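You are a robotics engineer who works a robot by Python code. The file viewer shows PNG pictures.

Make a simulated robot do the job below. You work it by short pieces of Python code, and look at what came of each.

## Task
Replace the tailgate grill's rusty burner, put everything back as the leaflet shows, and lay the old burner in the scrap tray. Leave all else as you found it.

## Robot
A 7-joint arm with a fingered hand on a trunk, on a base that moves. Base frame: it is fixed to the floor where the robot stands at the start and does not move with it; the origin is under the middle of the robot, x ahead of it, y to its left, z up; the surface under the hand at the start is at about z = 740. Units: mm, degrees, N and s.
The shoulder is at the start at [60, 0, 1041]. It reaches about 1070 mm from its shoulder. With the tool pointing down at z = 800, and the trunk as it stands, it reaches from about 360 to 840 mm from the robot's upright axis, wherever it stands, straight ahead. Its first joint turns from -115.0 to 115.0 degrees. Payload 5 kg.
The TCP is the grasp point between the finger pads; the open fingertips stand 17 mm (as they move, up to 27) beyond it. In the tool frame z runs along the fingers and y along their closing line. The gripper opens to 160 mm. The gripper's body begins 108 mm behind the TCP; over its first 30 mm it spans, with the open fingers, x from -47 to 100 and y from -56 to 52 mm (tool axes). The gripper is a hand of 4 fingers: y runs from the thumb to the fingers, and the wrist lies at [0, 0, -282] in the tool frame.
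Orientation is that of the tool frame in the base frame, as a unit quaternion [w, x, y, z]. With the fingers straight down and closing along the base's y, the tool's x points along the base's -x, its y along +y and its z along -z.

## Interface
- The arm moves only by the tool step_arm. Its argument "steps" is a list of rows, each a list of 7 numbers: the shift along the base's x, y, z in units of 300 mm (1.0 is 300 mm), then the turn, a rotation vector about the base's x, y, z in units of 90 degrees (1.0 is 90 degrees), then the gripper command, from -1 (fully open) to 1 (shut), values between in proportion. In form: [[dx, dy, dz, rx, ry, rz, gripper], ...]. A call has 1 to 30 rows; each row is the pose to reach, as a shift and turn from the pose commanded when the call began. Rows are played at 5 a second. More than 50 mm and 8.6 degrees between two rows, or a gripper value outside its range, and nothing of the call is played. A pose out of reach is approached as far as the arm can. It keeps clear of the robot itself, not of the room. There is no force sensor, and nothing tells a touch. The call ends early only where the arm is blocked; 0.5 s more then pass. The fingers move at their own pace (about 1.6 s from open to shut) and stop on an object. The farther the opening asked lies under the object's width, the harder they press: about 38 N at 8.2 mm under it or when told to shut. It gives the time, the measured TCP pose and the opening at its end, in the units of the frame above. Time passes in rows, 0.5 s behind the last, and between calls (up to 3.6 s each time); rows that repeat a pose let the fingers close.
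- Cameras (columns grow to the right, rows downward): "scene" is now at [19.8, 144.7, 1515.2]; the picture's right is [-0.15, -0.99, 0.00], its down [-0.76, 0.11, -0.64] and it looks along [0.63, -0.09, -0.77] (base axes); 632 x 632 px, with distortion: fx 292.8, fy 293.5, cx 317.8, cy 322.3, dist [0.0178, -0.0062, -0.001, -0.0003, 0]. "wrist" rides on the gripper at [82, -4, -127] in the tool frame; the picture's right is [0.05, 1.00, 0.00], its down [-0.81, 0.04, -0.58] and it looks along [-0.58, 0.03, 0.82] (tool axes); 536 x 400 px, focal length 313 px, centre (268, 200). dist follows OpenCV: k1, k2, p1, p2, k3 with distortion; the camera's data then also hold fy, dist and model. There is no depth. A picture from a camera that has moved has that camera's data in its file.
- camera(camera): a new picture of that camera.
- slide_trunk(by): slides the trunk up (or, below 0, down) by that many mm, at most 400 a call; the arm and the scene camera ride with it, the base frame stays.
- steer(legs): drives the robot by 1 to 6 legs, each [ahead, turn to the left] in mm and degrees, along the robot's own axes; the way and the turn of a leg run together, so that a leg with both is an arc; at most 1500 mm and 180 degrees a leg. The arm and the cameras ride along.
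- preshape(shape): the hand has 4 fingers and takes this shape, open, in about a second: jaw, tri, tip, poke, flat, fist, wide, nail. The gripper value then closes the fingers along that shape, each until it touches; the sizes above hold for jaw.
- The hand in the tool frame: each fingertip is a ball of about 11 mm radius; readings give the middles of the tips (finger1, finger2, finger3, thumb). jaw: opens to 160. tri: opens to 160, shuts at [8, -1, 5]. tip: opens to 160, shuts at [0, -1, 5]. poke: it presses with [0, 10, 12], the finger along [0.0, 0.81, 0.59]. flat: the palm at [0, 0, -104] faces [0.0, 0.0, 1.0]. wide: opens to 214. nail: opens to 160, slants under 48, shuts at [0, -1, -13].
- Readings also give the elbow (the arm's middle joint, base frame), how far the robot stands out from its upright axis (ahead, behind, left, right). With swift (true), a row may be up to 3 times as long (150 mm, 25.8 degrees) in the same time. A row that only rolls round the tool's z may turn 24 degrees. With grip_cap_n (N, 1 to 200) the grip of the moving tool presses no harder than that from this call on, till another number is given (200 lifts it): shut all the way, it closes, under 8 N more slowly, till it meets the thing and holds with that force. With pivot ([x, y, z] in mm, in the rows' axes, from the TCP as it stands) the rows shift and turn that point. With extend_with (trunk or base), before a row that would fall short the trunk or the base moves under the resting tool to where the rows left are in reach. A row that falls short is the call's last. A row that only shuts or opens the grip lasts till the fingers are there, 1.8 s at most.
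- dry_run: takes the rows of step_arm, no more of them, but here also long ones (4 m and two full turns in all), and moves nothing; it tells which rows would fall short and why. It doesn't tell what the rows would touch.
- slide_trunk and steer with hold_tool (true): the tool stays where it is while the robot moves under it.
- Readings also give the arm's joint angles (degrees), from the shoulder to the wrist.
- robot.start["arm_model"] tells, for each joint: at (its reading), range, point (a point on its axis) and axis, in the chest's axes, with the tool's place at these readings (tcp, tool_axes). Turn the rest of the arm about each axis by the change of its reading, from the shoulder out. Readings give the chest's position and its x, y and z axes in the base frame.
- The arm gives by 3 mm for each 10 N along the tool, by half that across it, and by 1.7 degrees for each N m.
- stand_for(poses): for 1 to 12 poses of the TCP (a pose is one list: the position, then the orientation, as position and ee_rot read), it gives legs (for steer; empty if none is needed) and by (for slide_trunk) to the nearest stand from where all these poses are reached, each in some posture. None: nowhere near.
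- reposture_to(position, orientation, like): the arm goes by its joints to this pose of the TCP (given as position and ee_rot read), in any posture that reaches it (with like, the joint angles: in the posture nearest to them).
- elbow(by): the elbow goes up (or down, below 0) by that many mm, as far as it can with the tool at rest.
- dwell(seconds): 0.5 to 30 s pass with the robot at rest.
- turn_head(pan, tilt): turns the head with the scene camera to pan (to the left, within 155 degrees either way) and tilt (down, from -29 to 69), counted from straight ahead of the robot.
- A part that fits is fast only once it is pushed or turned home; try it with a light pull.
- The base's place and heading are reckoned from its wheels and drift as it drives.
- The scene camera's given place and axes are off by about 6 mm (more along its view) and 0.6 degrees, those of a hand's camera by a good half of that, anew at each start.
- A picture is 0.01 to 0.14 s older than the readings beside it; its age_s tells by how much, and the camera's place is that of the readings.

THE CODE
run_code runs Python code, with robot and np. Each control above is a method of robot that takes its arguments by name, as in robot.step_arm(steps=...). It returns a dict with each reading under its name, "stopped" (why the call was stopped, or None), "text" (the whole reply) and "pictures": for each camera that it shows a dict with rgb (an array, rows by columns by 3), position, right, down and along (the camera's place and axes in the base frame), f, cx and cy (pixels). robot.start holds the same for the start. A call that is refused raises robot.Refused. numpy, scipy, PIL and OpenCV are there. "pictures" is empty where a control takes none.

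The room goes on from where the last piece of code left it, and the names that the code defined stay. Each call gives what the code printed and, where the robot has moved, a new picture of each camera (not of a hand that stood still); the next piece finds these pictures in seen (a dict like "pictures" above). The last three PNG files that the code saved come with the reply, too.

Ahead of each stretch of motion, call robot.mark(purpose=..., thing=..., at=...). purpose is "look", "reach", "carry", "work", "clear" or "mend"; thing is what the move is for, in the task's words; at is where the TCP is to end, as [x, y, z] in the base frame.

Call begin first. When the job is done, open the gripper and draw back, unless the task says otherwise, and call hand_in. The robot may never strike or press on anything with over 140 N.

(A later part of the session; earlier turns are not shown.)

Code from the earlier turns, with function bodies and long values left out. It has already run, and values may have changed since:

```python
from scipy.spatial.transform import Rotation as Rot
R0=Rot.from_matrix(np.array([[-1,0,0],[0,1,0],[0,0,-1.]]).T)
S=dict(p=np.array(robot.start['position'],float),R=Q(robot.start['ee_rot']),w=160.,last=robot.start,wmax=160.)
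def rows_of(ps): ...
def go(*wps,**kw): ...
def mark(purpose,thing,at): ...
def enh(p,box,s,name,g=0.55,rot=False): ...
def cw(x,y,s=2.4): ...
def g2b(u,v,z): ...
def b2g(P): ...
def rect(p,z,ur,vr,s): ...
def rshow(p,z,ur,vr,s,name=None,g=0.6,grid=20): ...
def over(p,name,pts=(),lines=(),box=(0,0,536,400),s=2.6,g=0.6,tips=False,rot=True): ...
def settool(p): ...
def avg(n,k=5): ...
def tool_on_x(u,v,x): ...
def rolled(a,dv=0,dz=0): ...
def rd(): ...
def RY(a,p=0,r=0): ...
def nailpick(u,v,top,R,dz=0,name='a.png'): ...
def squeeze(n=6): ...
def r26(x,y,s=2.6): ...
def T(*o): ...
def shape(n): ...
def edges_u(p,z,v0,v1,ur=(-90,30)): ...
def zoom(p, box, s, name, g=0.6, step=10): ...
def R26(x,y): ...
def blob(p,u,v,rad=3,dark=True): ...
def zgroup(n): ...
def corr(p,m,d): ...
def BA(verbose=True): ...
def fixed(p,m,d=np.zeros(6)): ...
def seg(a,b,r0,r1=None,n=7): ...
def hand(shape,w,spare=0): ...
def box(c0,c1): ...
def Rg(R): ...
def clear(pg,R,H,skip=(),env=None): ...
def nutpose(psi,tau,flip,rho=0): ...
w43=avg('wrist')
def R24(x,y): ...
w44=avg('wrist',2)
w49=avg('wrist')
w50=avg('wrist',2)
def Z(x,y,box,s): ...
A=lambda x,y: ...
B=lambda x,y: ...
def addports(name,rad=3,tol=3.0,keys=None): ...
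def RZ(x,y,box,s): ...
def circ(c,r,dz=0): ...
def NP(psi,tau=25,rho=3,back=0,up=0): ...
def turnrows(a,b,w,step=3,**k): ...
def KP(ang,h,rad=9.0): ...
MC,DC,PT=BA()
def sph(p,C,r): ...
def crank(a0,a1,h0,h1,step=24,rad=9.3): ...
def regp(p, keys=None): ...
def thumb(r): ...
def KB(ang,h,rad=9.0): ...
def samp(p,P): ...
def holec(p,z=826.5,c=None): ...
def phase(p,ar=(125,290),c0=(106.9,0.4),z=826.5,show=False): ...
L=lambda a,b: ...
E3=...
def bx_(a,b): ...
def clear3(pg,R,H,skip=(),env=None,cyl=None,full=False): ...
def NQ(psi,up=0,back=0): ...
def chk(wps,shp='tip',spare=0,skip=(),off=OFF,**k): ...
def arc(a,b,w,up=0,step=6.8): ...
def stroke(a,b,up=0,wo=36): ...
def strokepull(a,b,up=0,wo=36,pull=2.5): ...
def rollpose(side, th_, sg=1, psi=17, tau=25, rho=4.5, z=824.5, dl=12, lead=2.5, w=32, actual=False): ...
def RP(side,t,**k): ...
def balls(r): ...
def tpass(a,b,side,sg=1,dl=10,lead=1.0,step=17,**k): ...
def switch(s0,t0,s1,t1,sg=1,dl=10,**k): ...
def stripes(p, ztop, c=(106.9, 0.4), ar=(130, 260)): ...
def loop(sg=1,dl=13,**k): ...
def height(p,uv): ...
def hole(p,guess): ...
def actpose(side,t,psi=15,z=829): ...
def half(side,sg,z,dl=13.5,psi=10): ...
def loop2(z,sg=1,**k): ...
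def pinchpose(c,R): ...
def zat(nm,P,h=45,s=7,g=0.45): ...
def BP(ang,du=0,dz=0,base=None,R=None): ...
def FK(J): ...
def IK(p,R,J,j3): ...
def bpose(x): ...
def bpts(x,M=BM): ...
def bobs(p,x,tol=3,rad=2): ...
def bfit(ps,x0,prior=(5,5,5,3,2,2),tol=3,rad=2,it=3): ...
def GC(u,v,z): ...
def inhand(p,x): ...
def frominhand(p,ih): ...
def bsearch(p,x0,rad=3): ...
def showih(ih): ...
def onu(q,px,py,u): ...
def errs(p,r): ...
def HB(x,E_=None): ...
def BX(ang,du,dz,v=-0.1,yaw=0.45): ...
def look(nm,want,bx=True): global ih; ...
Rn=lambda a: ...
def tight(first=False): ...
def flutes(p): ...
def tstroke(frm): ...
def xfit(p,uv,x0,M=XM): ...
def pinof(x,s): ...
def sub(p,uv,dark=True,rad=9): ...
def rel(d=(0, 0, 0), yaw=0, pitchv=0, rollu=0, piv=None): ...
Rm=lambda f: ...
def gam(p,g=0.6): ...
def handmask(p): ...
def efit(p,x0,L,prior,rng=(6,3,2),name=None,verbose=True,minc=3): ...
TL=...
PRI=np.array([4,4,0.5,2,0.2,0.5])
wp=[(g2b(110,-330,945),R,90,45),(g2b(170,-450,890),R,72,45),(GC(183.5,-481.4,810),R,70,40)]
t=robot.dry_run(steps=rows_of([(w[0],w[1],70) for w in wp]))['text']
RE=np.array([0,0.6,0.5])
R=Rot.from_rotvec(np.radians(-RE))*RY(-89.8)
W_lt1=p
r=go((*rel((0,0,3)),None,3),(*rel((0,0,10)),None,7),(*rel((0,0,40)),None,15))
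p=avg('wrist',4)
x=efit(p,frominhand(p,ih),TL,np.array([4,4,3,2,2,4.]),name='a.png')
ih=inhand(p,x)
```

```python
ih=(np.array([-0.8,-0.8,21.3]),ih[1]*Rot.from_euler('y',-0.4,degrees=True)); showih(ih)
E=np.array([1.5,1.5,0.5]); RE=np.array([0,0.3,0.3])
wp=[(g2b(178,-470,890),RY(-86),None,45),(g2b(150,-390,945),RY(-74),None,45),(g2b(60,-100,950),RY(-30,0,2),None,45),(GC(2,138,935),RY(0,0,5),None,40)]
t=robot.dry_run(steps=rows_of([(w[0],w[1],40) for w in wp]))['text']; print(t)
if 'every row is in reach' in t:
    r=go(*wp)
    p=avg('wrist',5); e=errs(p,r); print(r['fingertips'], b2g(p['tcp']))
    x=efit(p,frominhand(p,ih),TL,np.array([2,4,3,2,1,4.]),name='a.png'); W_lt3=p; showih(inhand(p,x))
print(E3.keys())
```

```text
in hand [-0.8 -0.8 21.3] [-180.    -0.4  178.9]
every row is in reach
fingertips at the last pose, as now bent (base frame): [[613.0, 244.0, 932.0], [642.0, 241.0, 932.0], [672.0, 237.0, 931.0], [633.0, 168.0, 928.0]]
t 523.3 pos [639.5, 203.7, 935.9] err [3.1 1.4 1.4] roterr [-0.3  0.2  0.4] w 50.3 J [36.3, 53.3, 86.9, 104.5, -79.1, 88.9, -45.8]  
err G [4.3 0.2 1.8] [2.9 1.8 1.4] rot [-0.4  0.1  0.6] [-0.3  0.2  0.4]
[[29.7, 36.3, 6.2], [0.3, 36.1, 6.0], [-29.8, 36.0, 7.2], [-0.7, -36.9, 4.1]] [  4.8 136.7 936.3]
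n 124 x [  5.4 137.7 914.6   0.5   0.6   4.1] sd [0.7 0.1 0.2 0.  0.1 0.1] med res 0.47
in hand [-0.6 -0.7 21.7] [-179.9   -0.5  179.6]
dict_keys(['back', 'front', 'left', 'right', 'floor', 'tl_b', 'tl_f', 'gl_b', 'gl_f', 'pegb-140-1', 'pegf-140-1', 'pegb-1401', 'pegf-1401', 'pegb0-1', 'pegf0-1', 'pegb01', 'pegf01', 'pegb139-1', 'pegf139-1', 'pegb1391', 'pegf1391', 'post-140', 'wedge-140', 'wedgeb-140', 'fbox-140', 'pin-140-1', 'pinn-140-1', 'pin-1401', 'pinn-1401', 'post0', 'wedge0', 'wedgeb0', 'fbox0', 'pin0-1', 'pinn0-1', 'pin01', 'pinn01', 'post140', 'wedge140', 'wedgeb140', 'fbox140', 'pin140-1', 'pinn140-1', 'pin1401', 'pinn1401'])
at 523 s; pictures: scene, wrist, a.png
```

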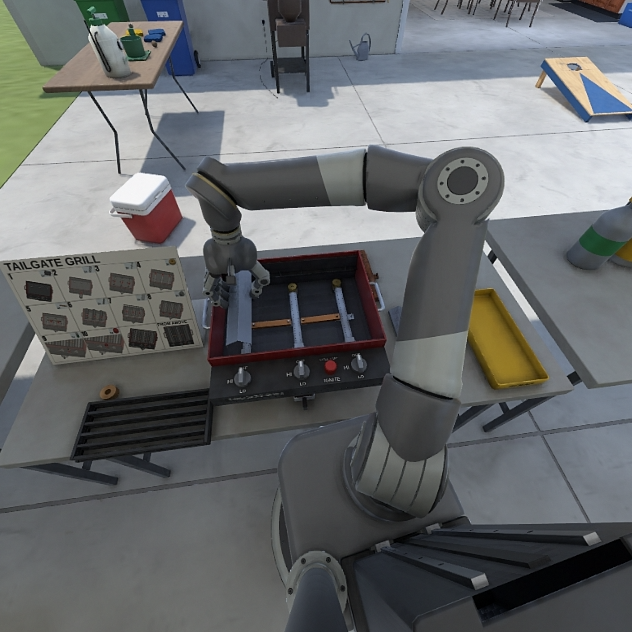

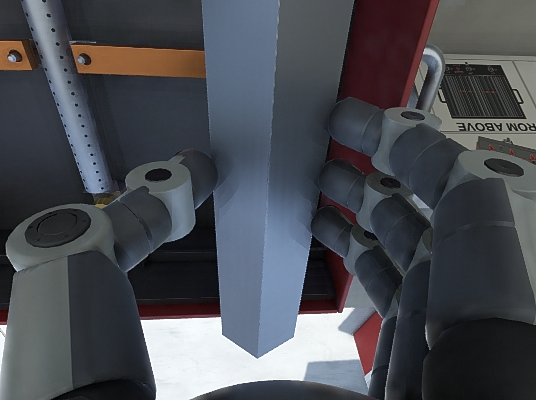

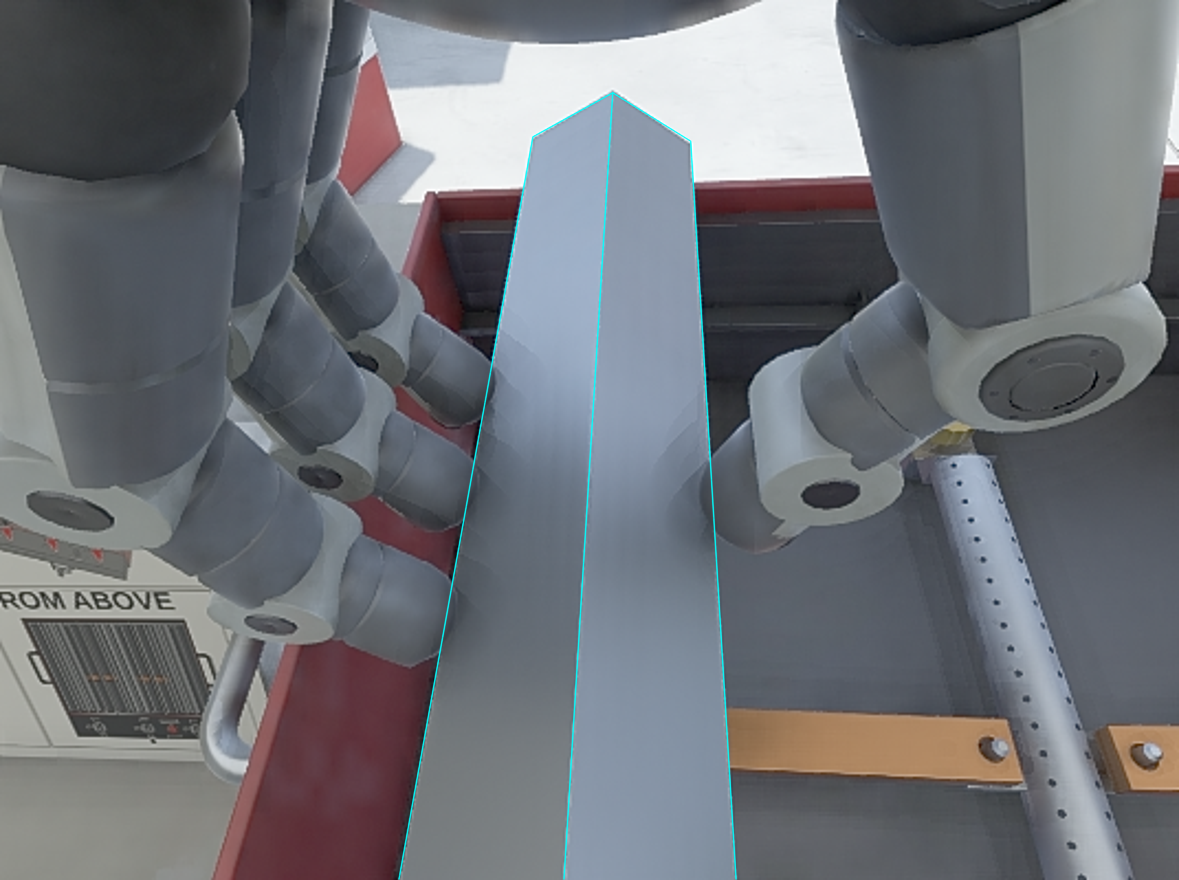

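```python
for k in ['back','front','left','right','tl_b','tl_f','gl_b','gl_f','pegb139-1','pegb1391','pegf139-1','pegf1391']: print(k,E3[k])
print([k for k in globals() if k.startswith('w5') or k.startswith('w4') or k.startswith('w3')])
def backlines(v0=-200,v1=208):
    L=[]
    for u,z in [(156,900),(165,900),(149,888),(149,883),(143.5,841.5)]:
        L.append(np.array([g2b(u,v,z) for v in np.linspace(v0,v1,30)]))
    return L
def enh(p,g=0.45,gain=1.0):
    q=dict(p); q['rgb']=np.clip(p['rgb']*gain,0,255); return q
q=fixed(W_lt3,MC)
over(enh(q),'a.png',lines=backlines(),box=(0,220,380,380),s=3.6,g=0.45)
over(enh(q),'b.png',box=(0,220,380,380),s=3.6,g=0.45)
for rr in (5,6,7,8):
    print(rr,[clear3(np.array([1,139.5,841.5+28*np.sin(np.radians(rr))])+Rg(RY(0,0,rr)).apply([0,0.8,-21.4]),RY(0,0,rr),hand('jaw',w)) for w in (51,60)])
```

```text
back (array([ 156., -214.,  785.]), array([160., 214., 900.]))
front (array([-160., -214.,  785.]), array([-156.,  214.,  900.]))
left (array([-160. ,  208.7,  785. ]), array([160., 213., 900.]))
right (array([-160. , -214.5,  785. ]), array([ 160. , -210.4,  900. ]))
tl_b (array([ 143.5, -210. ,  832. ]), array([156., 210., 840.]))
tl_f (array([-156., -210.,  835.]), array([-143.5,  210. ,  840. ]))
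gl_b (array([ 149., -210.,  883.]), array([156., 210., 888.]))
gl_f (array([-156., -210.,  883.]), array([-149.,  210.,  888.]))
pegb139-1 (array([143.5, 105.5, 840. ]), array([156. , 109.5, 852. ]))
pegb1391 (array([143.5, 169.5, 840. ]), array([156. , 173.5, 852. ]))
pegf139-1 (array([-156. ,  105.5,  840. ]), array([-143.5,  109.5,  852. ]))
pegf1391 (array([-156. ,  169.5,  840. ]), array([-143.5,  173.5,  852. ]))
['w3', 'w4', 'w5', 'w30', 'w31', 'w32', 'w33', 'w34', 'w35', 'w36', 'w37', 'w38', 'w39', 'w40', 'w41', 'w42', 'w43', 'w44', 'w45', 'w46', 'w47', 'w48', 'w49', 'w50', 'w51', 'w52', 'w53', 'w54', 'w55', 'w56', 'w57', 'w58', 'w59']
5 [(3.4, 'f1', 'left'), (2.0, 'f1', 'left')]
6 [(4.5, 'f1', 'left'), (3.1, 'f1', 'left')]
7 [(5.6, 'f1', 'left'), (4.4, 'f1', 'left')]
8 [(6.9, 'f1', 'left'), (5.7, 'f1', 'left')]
at 523 s; pictures: a.png, b.png
```

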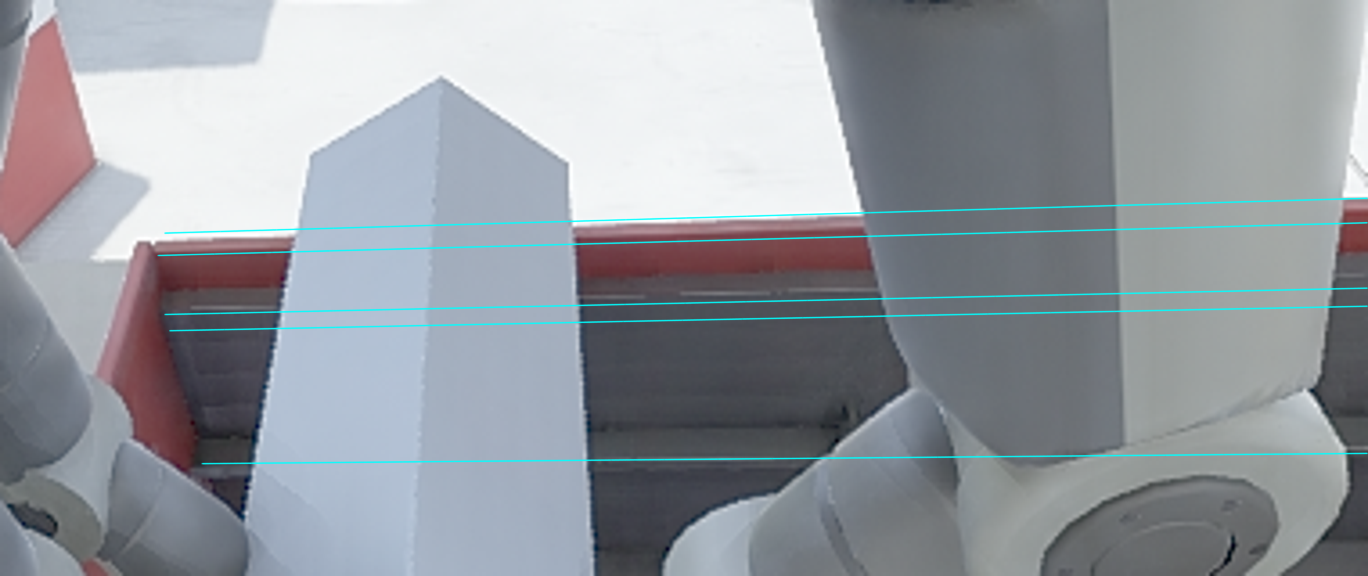

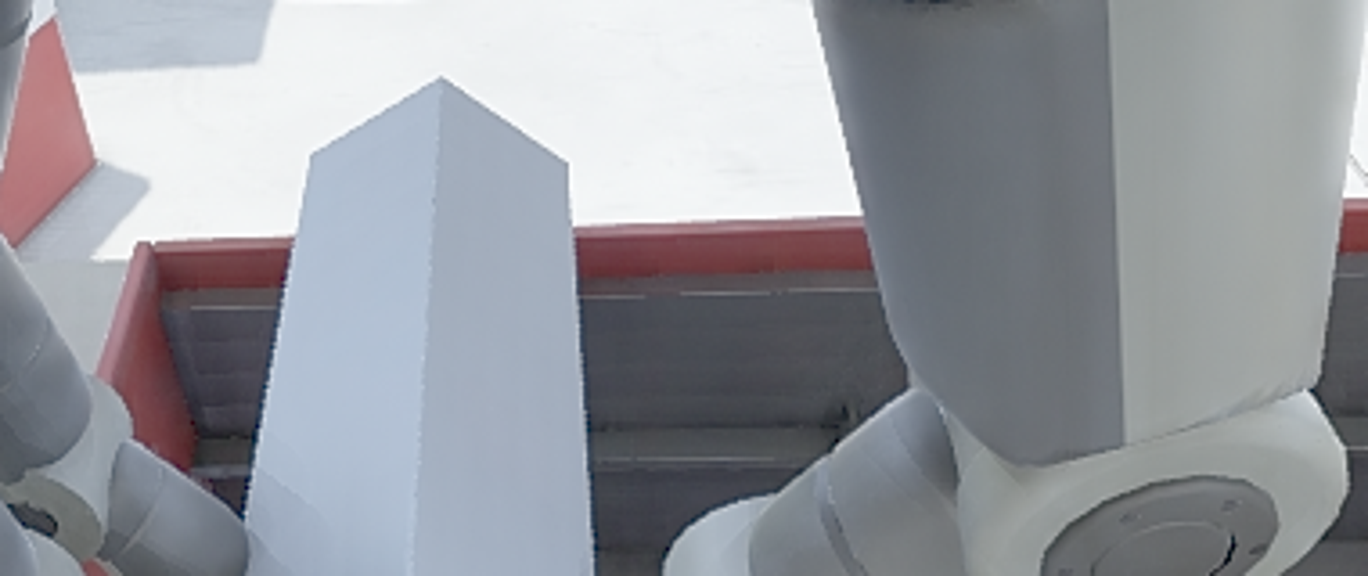

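```python
ih=(np.array([-0.7,-0.7,21.6]),Rot.from_euler('ZYX',[-179.9,-0.5,179.4],degrees=True))
E=np.array([3.4,1.0,1.3]); RE=np.array([-0.35,0.15,0.5])
P_,R_=HB([1.6,139.5,894,0.3,0,4.5]); print(b2g(P_))
r=go((P_,R_,None,12))
p=avg('wrist',5); e=errs(p,r); print(r['fingertips'], b2g(p['tcp']))
x=efit(p,frominhand(p,ih),TL,np.array([2,4,3,2,1,4.])); W_lt4=p; showih(inhand(p,x))
q=fixed(p,MC)
over(q,'a.png',lines=backlines(),box=(0,220,380,380),s=3.6,g=0.45)
q=fixed(w50,MC)
over(q,'b.png',lines=backlines(),box=(0,240,380,400),s=3.6,g=0.45)
q=fixed(w49,MC); print(b2g(w49['tcp']))
over(q,'c.png',lines=backlines(),box=(0,200,380,360),s=3.6,g=0.45)
```

```text
[ -2.7 137.3 914.3]
t 524.0 pos [635.4, 205.0, 914.6] err [2.  1.5 0.3] roterr [-0.1 -0.1  0.3] w 50.3 J [36.9, 54.4, 86.1, 107.6, -80.1, 84.9, -42.0]  
err G [1.3 1.3 1.1] [1.8 1.8 0.3] rot [-0.1 -0.   0.4] [-0.1 -0.1  0.3]
[[29.7, 36.3, 6.2], [0.3, 36.1, 6.0], [-29.8, 36.0, 7.2], [-0.7, -36.9, 4.1]] [ -1.4 138.6 915.4]
n 125 x [ -1.3 139.9 893.7   0.2  -0.4   5.1] sd [0.8 0.1 0.2 0.  0.1 0.1] med res 0.46
in hand [ 0.2 -0.7 21.7] [-179.9   -0.3  179.7]
[  4.8 136.8 920.1]
at 524 s; pictures: scene, wrist, a.png, b.png, c.png
```

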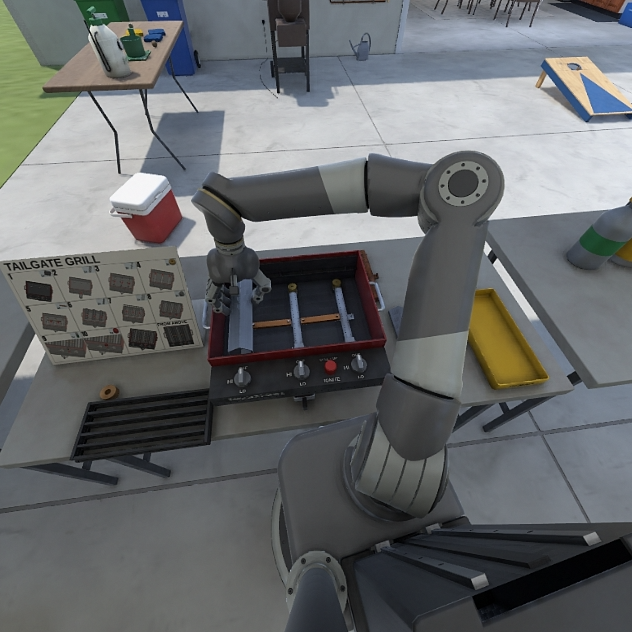

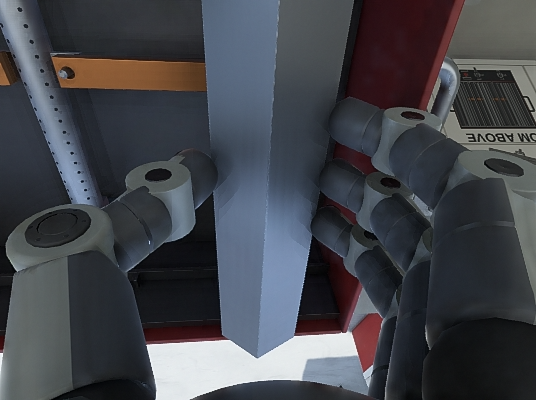

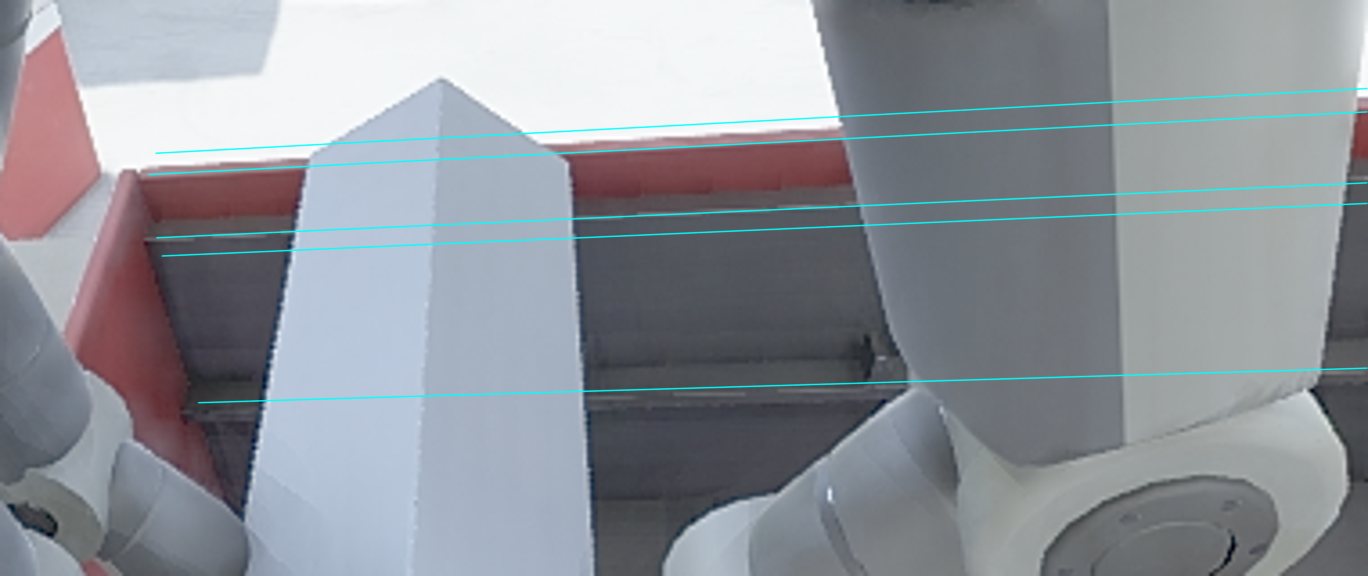

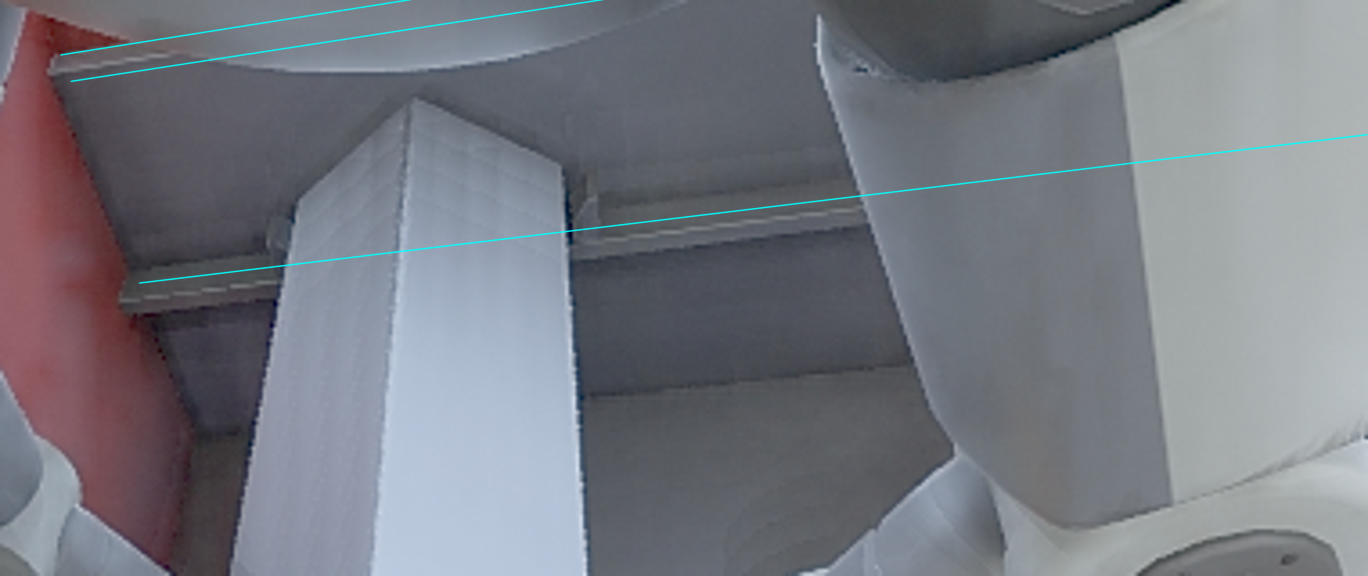

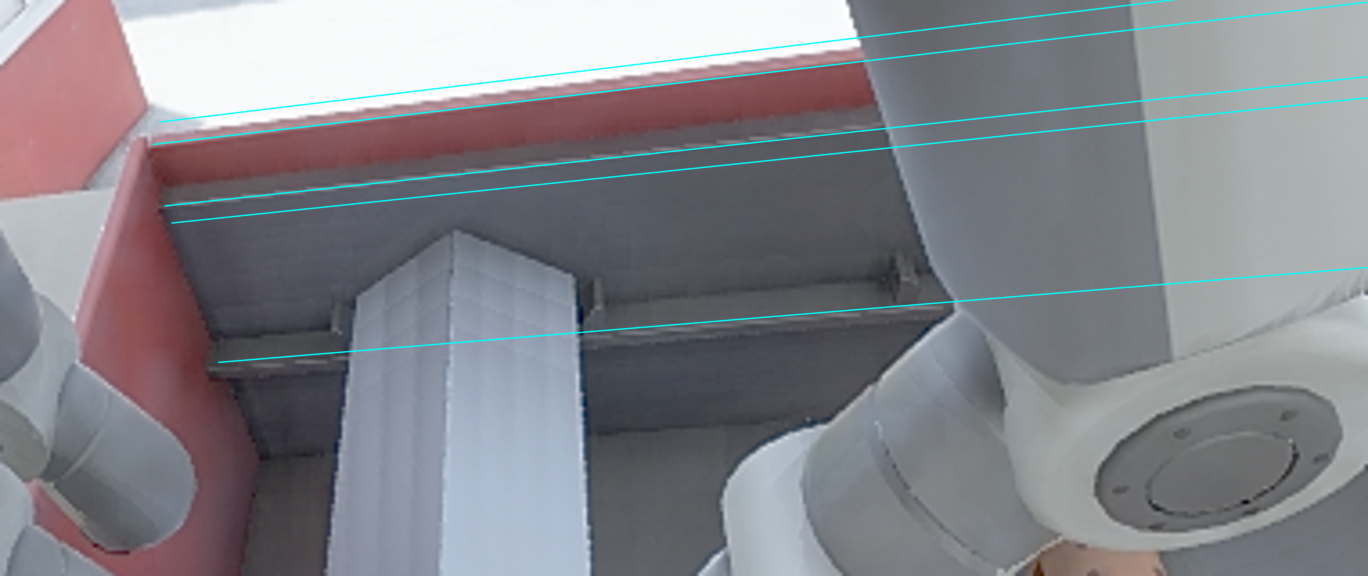

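```python
for k in range(33,56):
    w_=globals()['w%d'%k]
    try: print(k,b2g(w_['tcp']).round(1),(Rg(w_['R'])*R0.inv()).as_euler('ZYX',degrees=True).round(1))
    except Exception as ex: print(k,'?',ex)
def frontlines(v0=-210,v1=208):
    return [np.array([g2b(-u,v,z) for v in np.linspace(v0,v1,30)]) for u,z in [(156,900),(165,900),(149,888),(149,883),(143.5,841.5)]]
over(fixed(w43,MC),'a.png',lines=frontlines(),box=(0,200,380,360),s=3.6,g=0.45)
over(fixed(w44,MC),'b.png',lines=frontlines(),box=(0,240,380,400),s=3.6,g=0.45)
```

```text
33 [  -0.3 -137.4  919.3] [ 0.4  0.1 -0.3]
34 [-241.5  396.4  768.2] [90.  -0.2 -0.3]
35 [  2.3   0.2 906.1] [ 0.2  0.3 -0.3]
36 [  0.    2.3 860.1] [ 0.3  0.2 -0.4]
37 [ -0.8   1.4 878.8] [ 0.3  0.2 -0.4]
38 [ -59.7 -424.8  763.5] [ 0.2  0.2 -0.4]
39 [ -59.4 -424.3  758.8] [ 0.2  0.1 -0.3]
40 [ -54.2 -411.9  851.5] [ 0.3  0.2 -0.3]
41 [-10.3 -11.5 933.7] [ 0.   0.2 -0.3]
42 [-25.  -57.  888.9] [-89.8   0.1  -0.2]
43 [   3.  -137.6  919.3] [-179.8   -0.1    9.6]
44 [   2.8 -138.6  853.7] [-179.8   -0.2    9.7]
45 [   3.  -138.8  853.9] [-179.8   -0.1    9.7]
46 [   3.  -137.5  873.6] [-179.7   -0.1    9.6]
47 [-114.6 -331.8  758.2] [-179.9    0.3    0.4]
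48 [-115.7 -333.6  847.8] [-179.9    0.4    0.4]
49 [  4.8 136.8 920.1] [0.4 0.4 9.7]
50 [  1.7 138.5 853.9] [0.3 0.4 9.8]
51 [  1.6 138.7 853.9] [0.3 0.4 9.7]
52 [  2.8 138.7 874. ] [0.3 0.2 9.8]
53 [ 186.4 -478.8  759.1] [-90.   -0.2   0.3]
54 [ 180.8 -468.4  850.7] [-89.8   0.2   0.2]
55 [-25.5 -71.6 901. ] [-89.9   0.2  -0.2]
at 524 s; pictures: a.png, b.png
```

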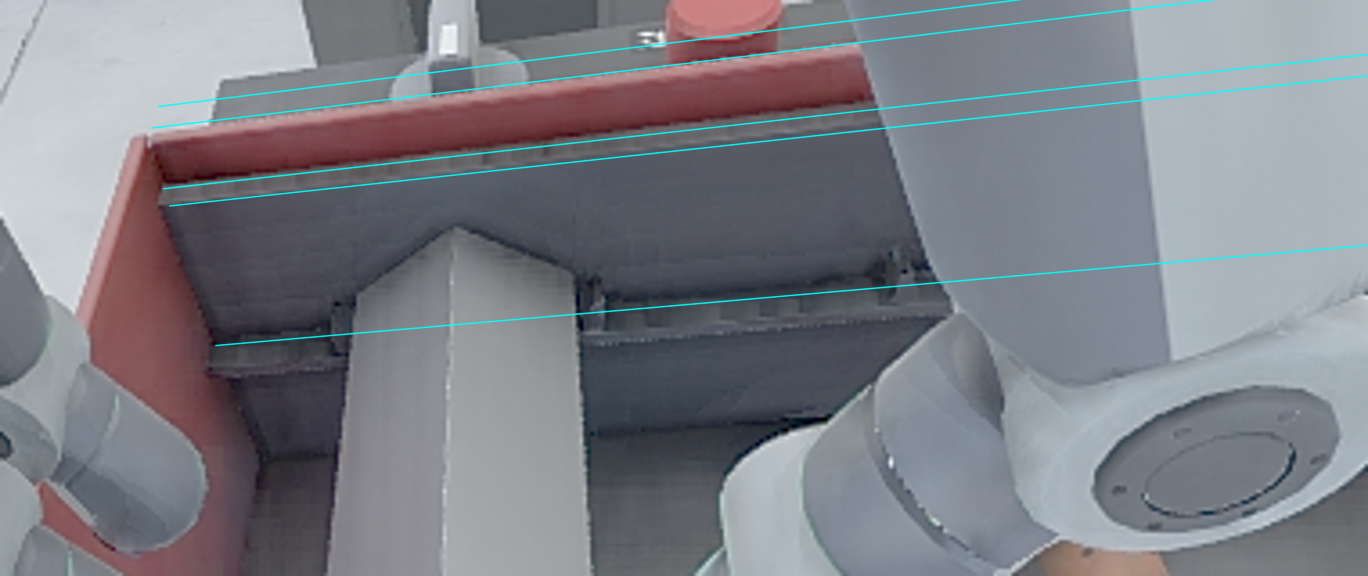

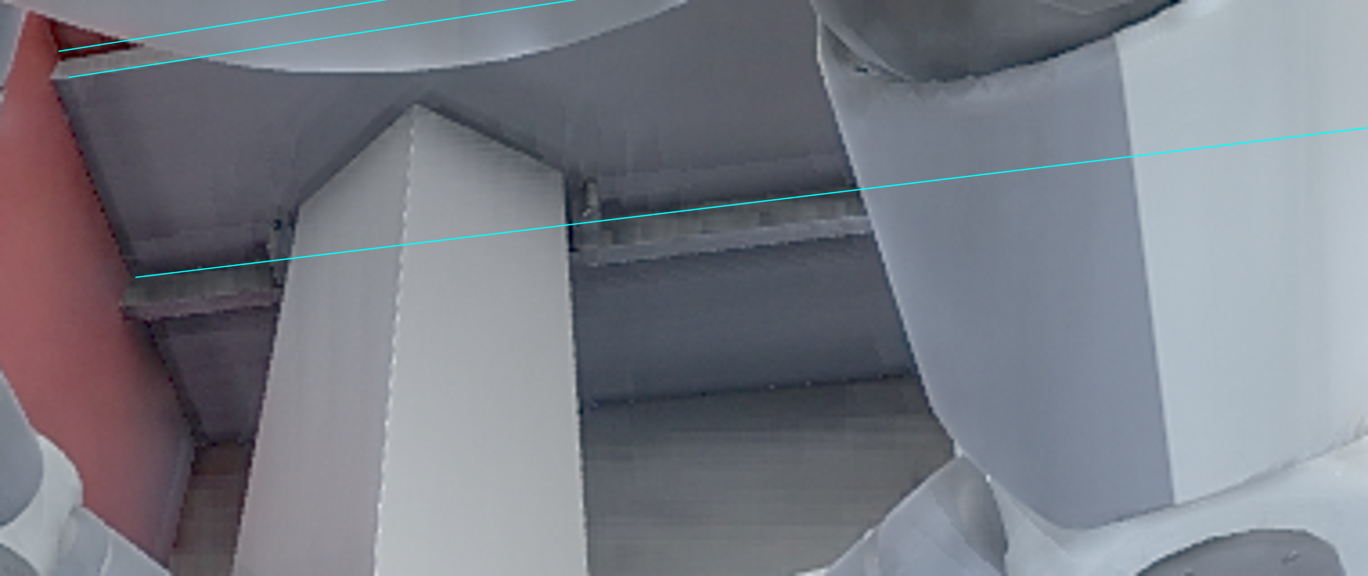

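```python
r=go((*rel((3.0,-0.4,-1)),None,5),(*rel((3.0,-0.4,-11)),None,5))
p=avg('wrist',5); e=errs(p,r); print(r['fingertips'], b2g(p['tcp']))
x=efit(p,frominhand(p,ih),TL,np.array([1,4,3,2,2,4.])); W_lt5=p; showih(inhand(p,x))
q=fixed(p,MC)
over(q,'a.png',lines=backlines(),box=(0,230,380,390),s=3.6,g=0.45)
def tentshift(p0,p1):
    # shift of the tent's far tip in the picture
    a=np.mean(p0['rgb'],2).astype(np.float32); b=np.mean(p1['rgb'],2).astype(np.float32)
    return None
```

```text
t 525.0 pos [638.4, 204.9, 903.8] err [2.1 2.2 0.5] roterr [-0.1 -0.1  0.2] w 50.3 J [36.5, 55.2, 84.9, 107.7, -80.7, 83.7, -41.4]  
err G [ 2.5  1.9 -1.3] [1.8 2.5 0.5] rot [-0.2 -0.1  0.5] [-0.1 -0.1  0.1]
[[29.7, 36.3, 6.2], [0.3, 36.1, 6.0], [-29.8, 36.0, 7.2], [-0.7, -36.9, 4.1]] [  2.8 138.8 902. ]
n 125 x [  3.3 140.1 880.2   0.2  -0.4   5. ] sd [0.6 0.1 0.2 0.  0.1 0.1] med res 0.48
in hand [-0.2 -0.7 21.8] [-179.9   -0.3  179.7]
at 525 s; pictures: scene, wrist, a.png
```

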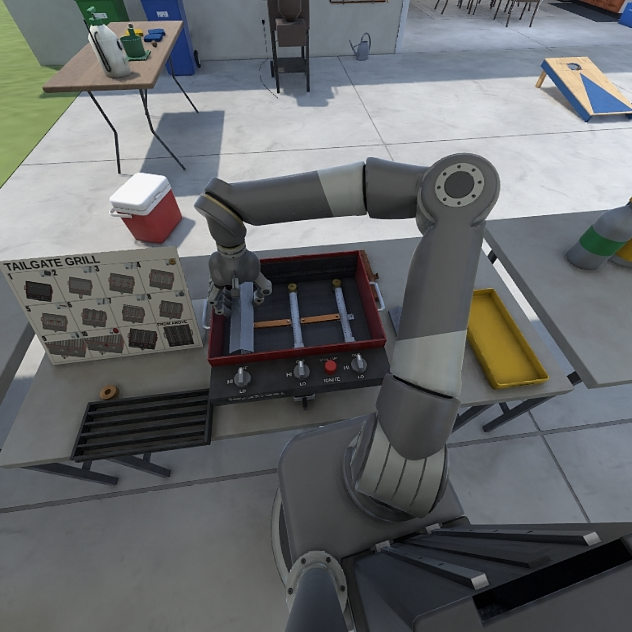

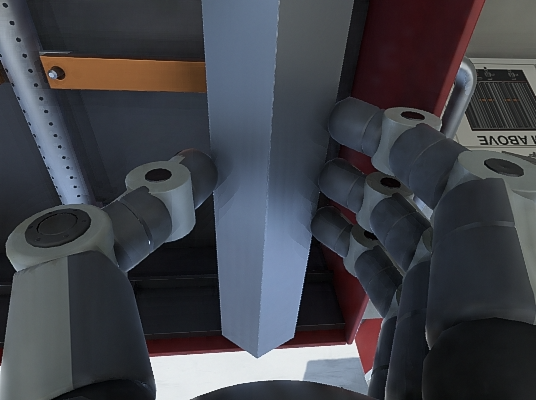

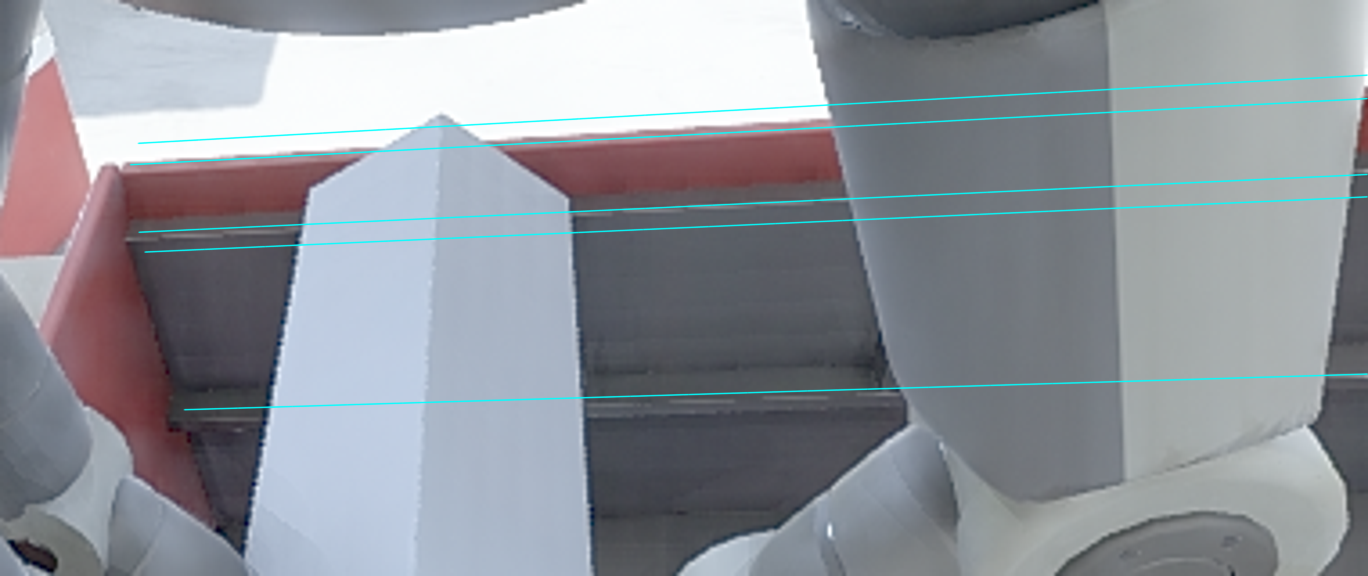

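```python
r=go((*rel((0,-0.7,-24)),None,12))
p=avg('wrist',5); e=errs(p,r); print(r['fingertips'], b2g(p['tcp']))
x=efit(p,frominhand(p,ih),TL,np.array([1,4,3,2,2,4.])); W_lt6=p; showih(inhand(p,x))
q=fixed(p,MC)
def boxl(k):
    a,b=E3[k]; return [np.array([g2b(a[0],a[1],a[2]),g2b(a[0],a[1],b[2]),g2b(a[0],b[1],b[2]),g2b(a[0],b[1],a[2])]),np.array([g2b(a[0],a[1],b[2]),g2b(b[0],a[1],b[2]),g2b(b[0],b[1],b[2]),g2b(a[0],b[1],b[2])])]
over(q,'a.png',lines=boxl('pegb139-1')+boxl('pegb1391'),box=(160,260,360,380),s=6.5,g=0.45)
over(q,'b.png',box=(160,260,360,380),s=6.5,g=0.4)
over(fixed(w50,MC),'c.png',lines=boxl('pegb139-1')+boxl('pegb1391'),box=(160,280,360,400),s=6.5,g=0.45)
```

```text
t 526.2 pos [637.0, 203.3, 880.0] err [0.8 1.3 0.7] roterr [-0.1 -0.1  0.2] w 50.3 J [36.0, 57.1, 83.2, 109.0, -82.6, 81.6, -39.4]  
err G [ 2.1  1.  -0.3] [0.6 1.4 0.7] rot [-0.2 -0.1  0.4] [-0.1 -0.1  0.1]
[[29.7, 36.3, 6.2], [0.3, 36.1, 6.0], [-29.8, 36.0, 7.2], [-0.7, -36.9, 4.1]] [  2.4 137.1 879. ]
n 125 x [  3.2 138.5 857.2   0.1  -0.1   5.1] sd [0.6 0.1 0.2 0.  0.1 0.2] med res 0.48
in hand [-0.5 -0.7 21.8] [-179.8   -0.6  179.8]
at 526 s; pictures: scene, wrist, a.png, b.png, c.png
```

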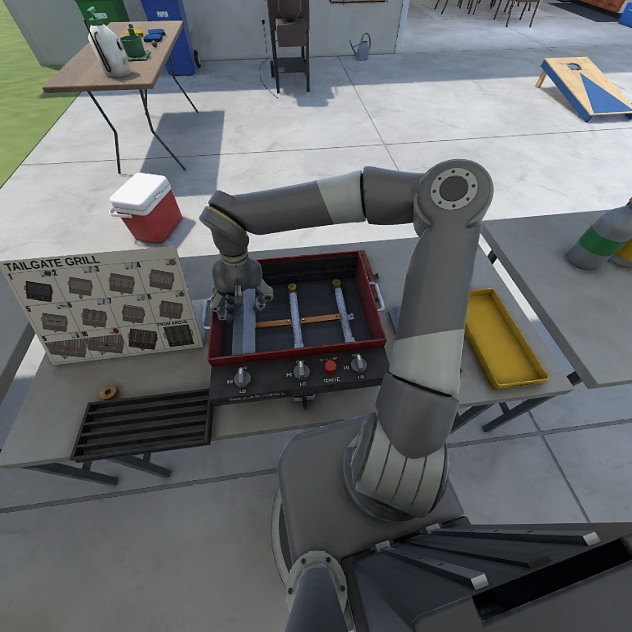

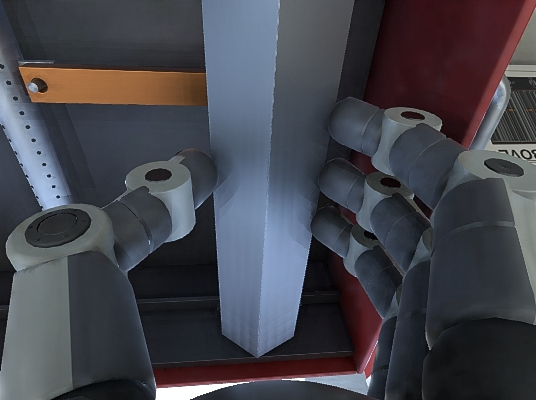

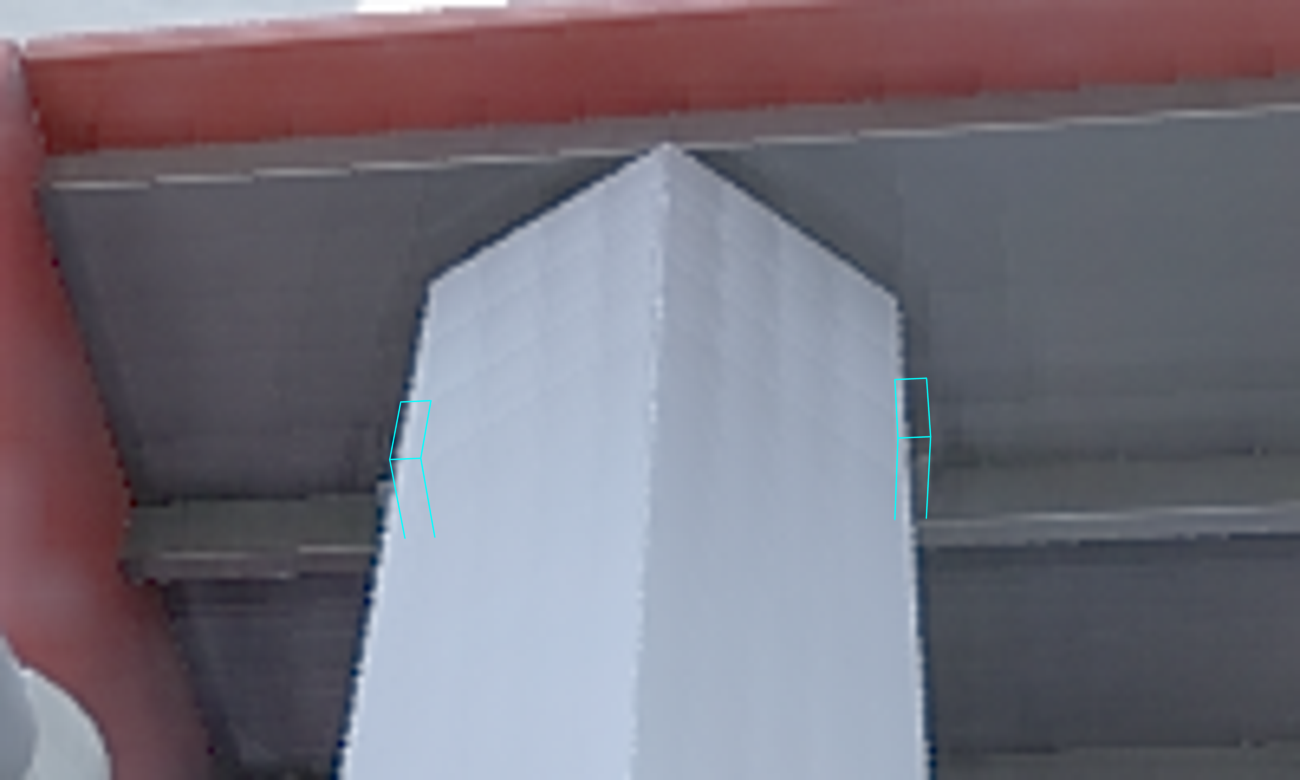

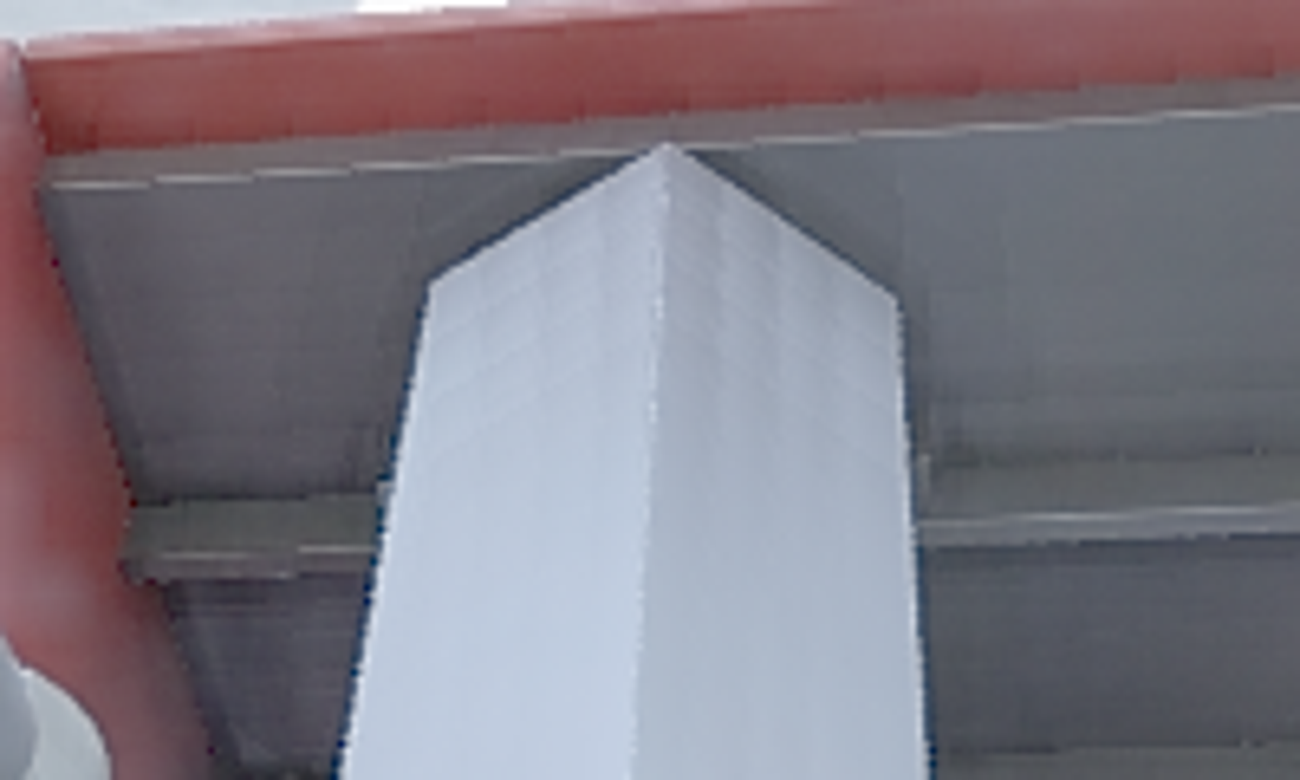

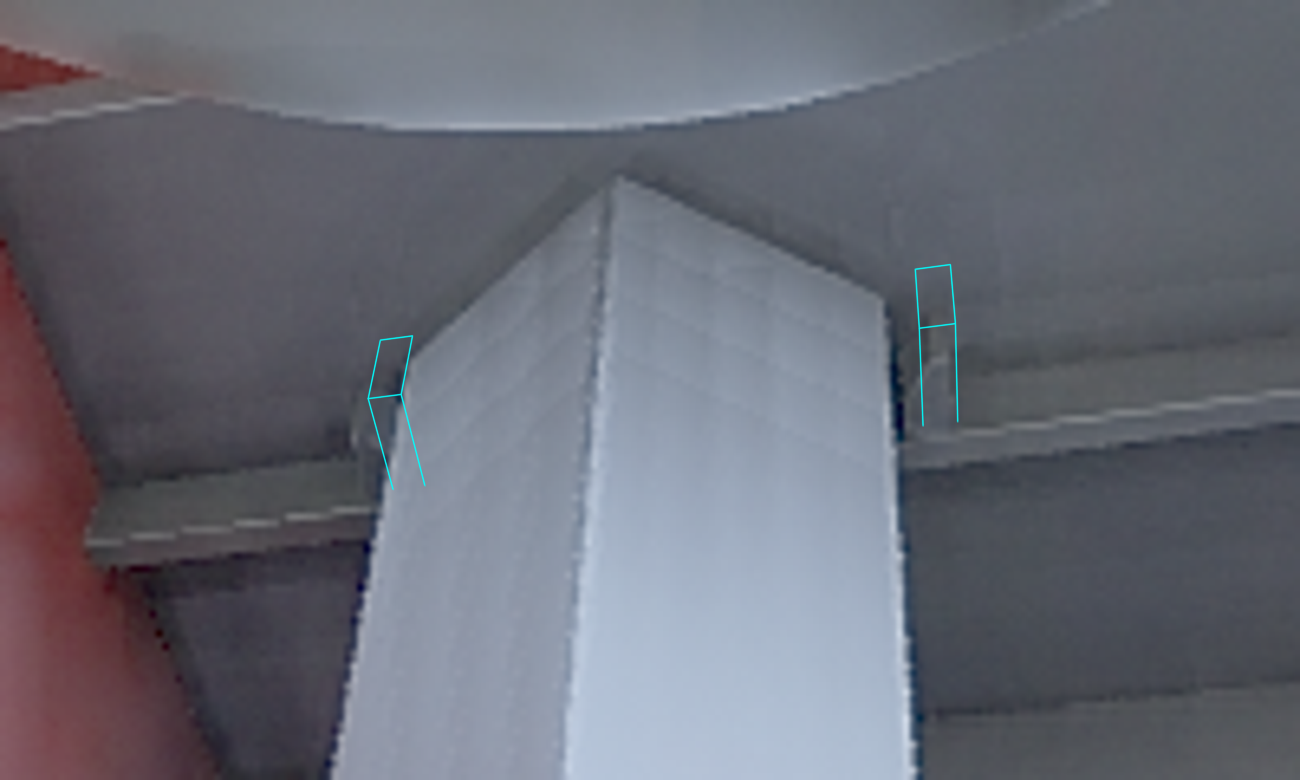

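```python
P1,R1=rel((0,0.4,-9),yaw=0.15); P2,R2=rel((0,0.4,-16.5),yaw=0.15,rollu=-0.5)
r=go((P1,R1,None,5),(P2,R2,None,3))
p=avg('wrist',5); e=errs(p,r); print(r['fingertips'], b2g(p['tcp']))
x=efit(p,frominhand(p,ih),TL,np.array([1,4,3,2,2,4.])); W_lt7=p; showih(inhand(p,x))
q=fixed(p,MC)
over(q,'a.png',lines=boxl('pegb139-1')+boxl('pegb1391'),box=(160,280,360,400),s=6.5,g=0.45)
```

```text
t 527.6 pos [638.3, 205.0, 869.6] err [2.1 2.6 6.8] roterr [-0.7 -0.1 -0. ] w 47.5 J [34.4, 57.2, 81.4, 108.8, -83.2, 81.3, -38.8]  
err G [1.1 1.9 5.6] [1.7 2.9 6.8] rot [-0.8 -0.   0.4] [-0.7 -0.1 -0. ]
[[29.6, 34.8, 6.5], [0.1, 35.1, 6.3], [-29.5, 35.6, 6.5], [0.6, -33.9, 3.0]] [  1.4 138.5 868.3]
n 124 x [  2.  139.5 844.5   0.3   0.1   8.9] sd [0.7 0.1 0.2 0.  0.1 0.2] med res 0.51
in hand [-0.2 -0.7 23.8] [-179.9   -0.8 -175.3]
at 528 s; pictures: scene, wrist, a.png
```

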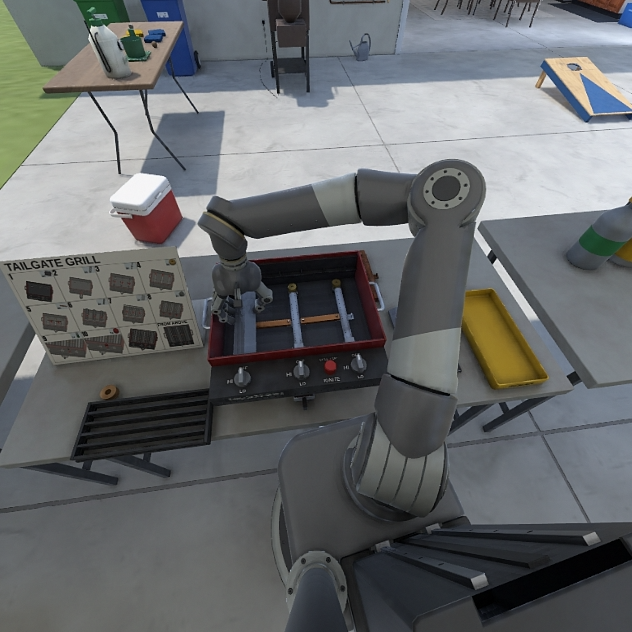

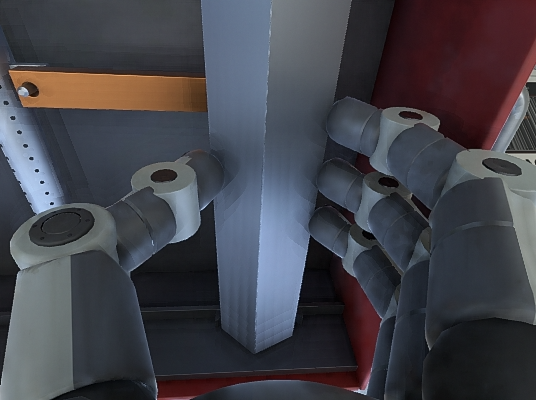

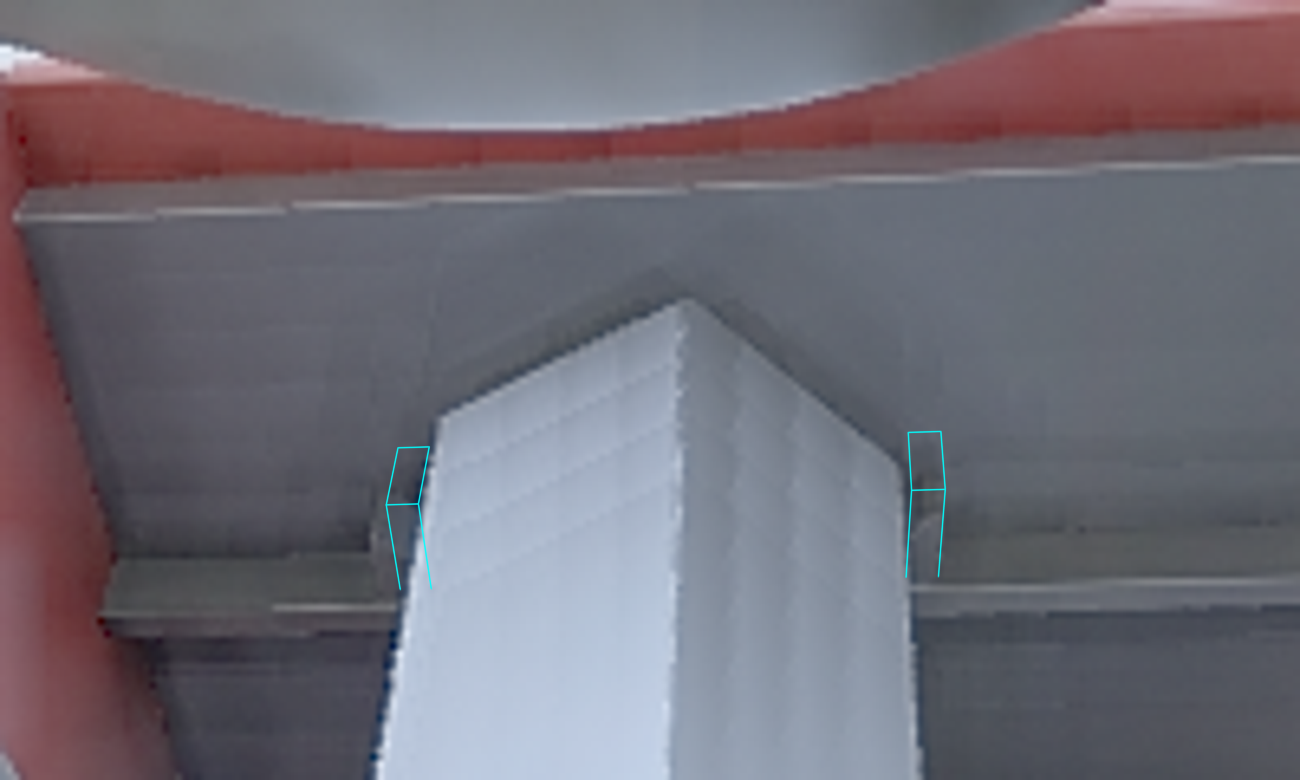

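```python
mark('clear','left heat tent',S['p'])
P1,R1=rel((0,-0.5,1.5),rollu=0.7); P2,R2=rel((0,-1.5,1.5),rollu=1.0)
r=go((P1,R1,50,5),(None,None,54),(P2,R2,61,3))
p=avg('wrist',5); e=errs(p,r); print(r['fingertips'], b2g(p['tcp']))
x=efit(p,[2,139.8,841,0.3,0,0],TL,np.array([3,4,3,2,0.5,4.]),name='b.png'); W_lt8=p
q=fixed(p,MC)
over(q,'a.png',lines=boxl('pegb139-1')+boxl('pegb1391'),box=(160,280,360,400),s=6.5,g=0.45)
```

```text
t 528.8 pos [638.4, 202.9, 864.4] err [2.4 2.  0.1] roterr [-0.4 -0.1  0.2] w 61.3 J [35.8, 58.7, 82.3, 109.7, -84.1, 80.5, -38.3]  
err G [ 2.3  1.7 -0.3] [2.1 2.3 0.1] rot [-0.5  0.1  0.5] [-0.4 -0.1  0.2]
[[30.5, 42.4, 5.7], [-0.5, 41.5, 7.0], [-30.2, 42.0, 6.2], [0.0, -43.6, 3.9]] [  2.6 136.8 864. ]
n 142 x [  2.2 139.3 841.5   0.4   0.   -1.4] sd [0.7 0.1 0.2 0.  0.1 0.1] med res 0.48
at 529 s; pictures: scene, wrist, b.png, a.png
```

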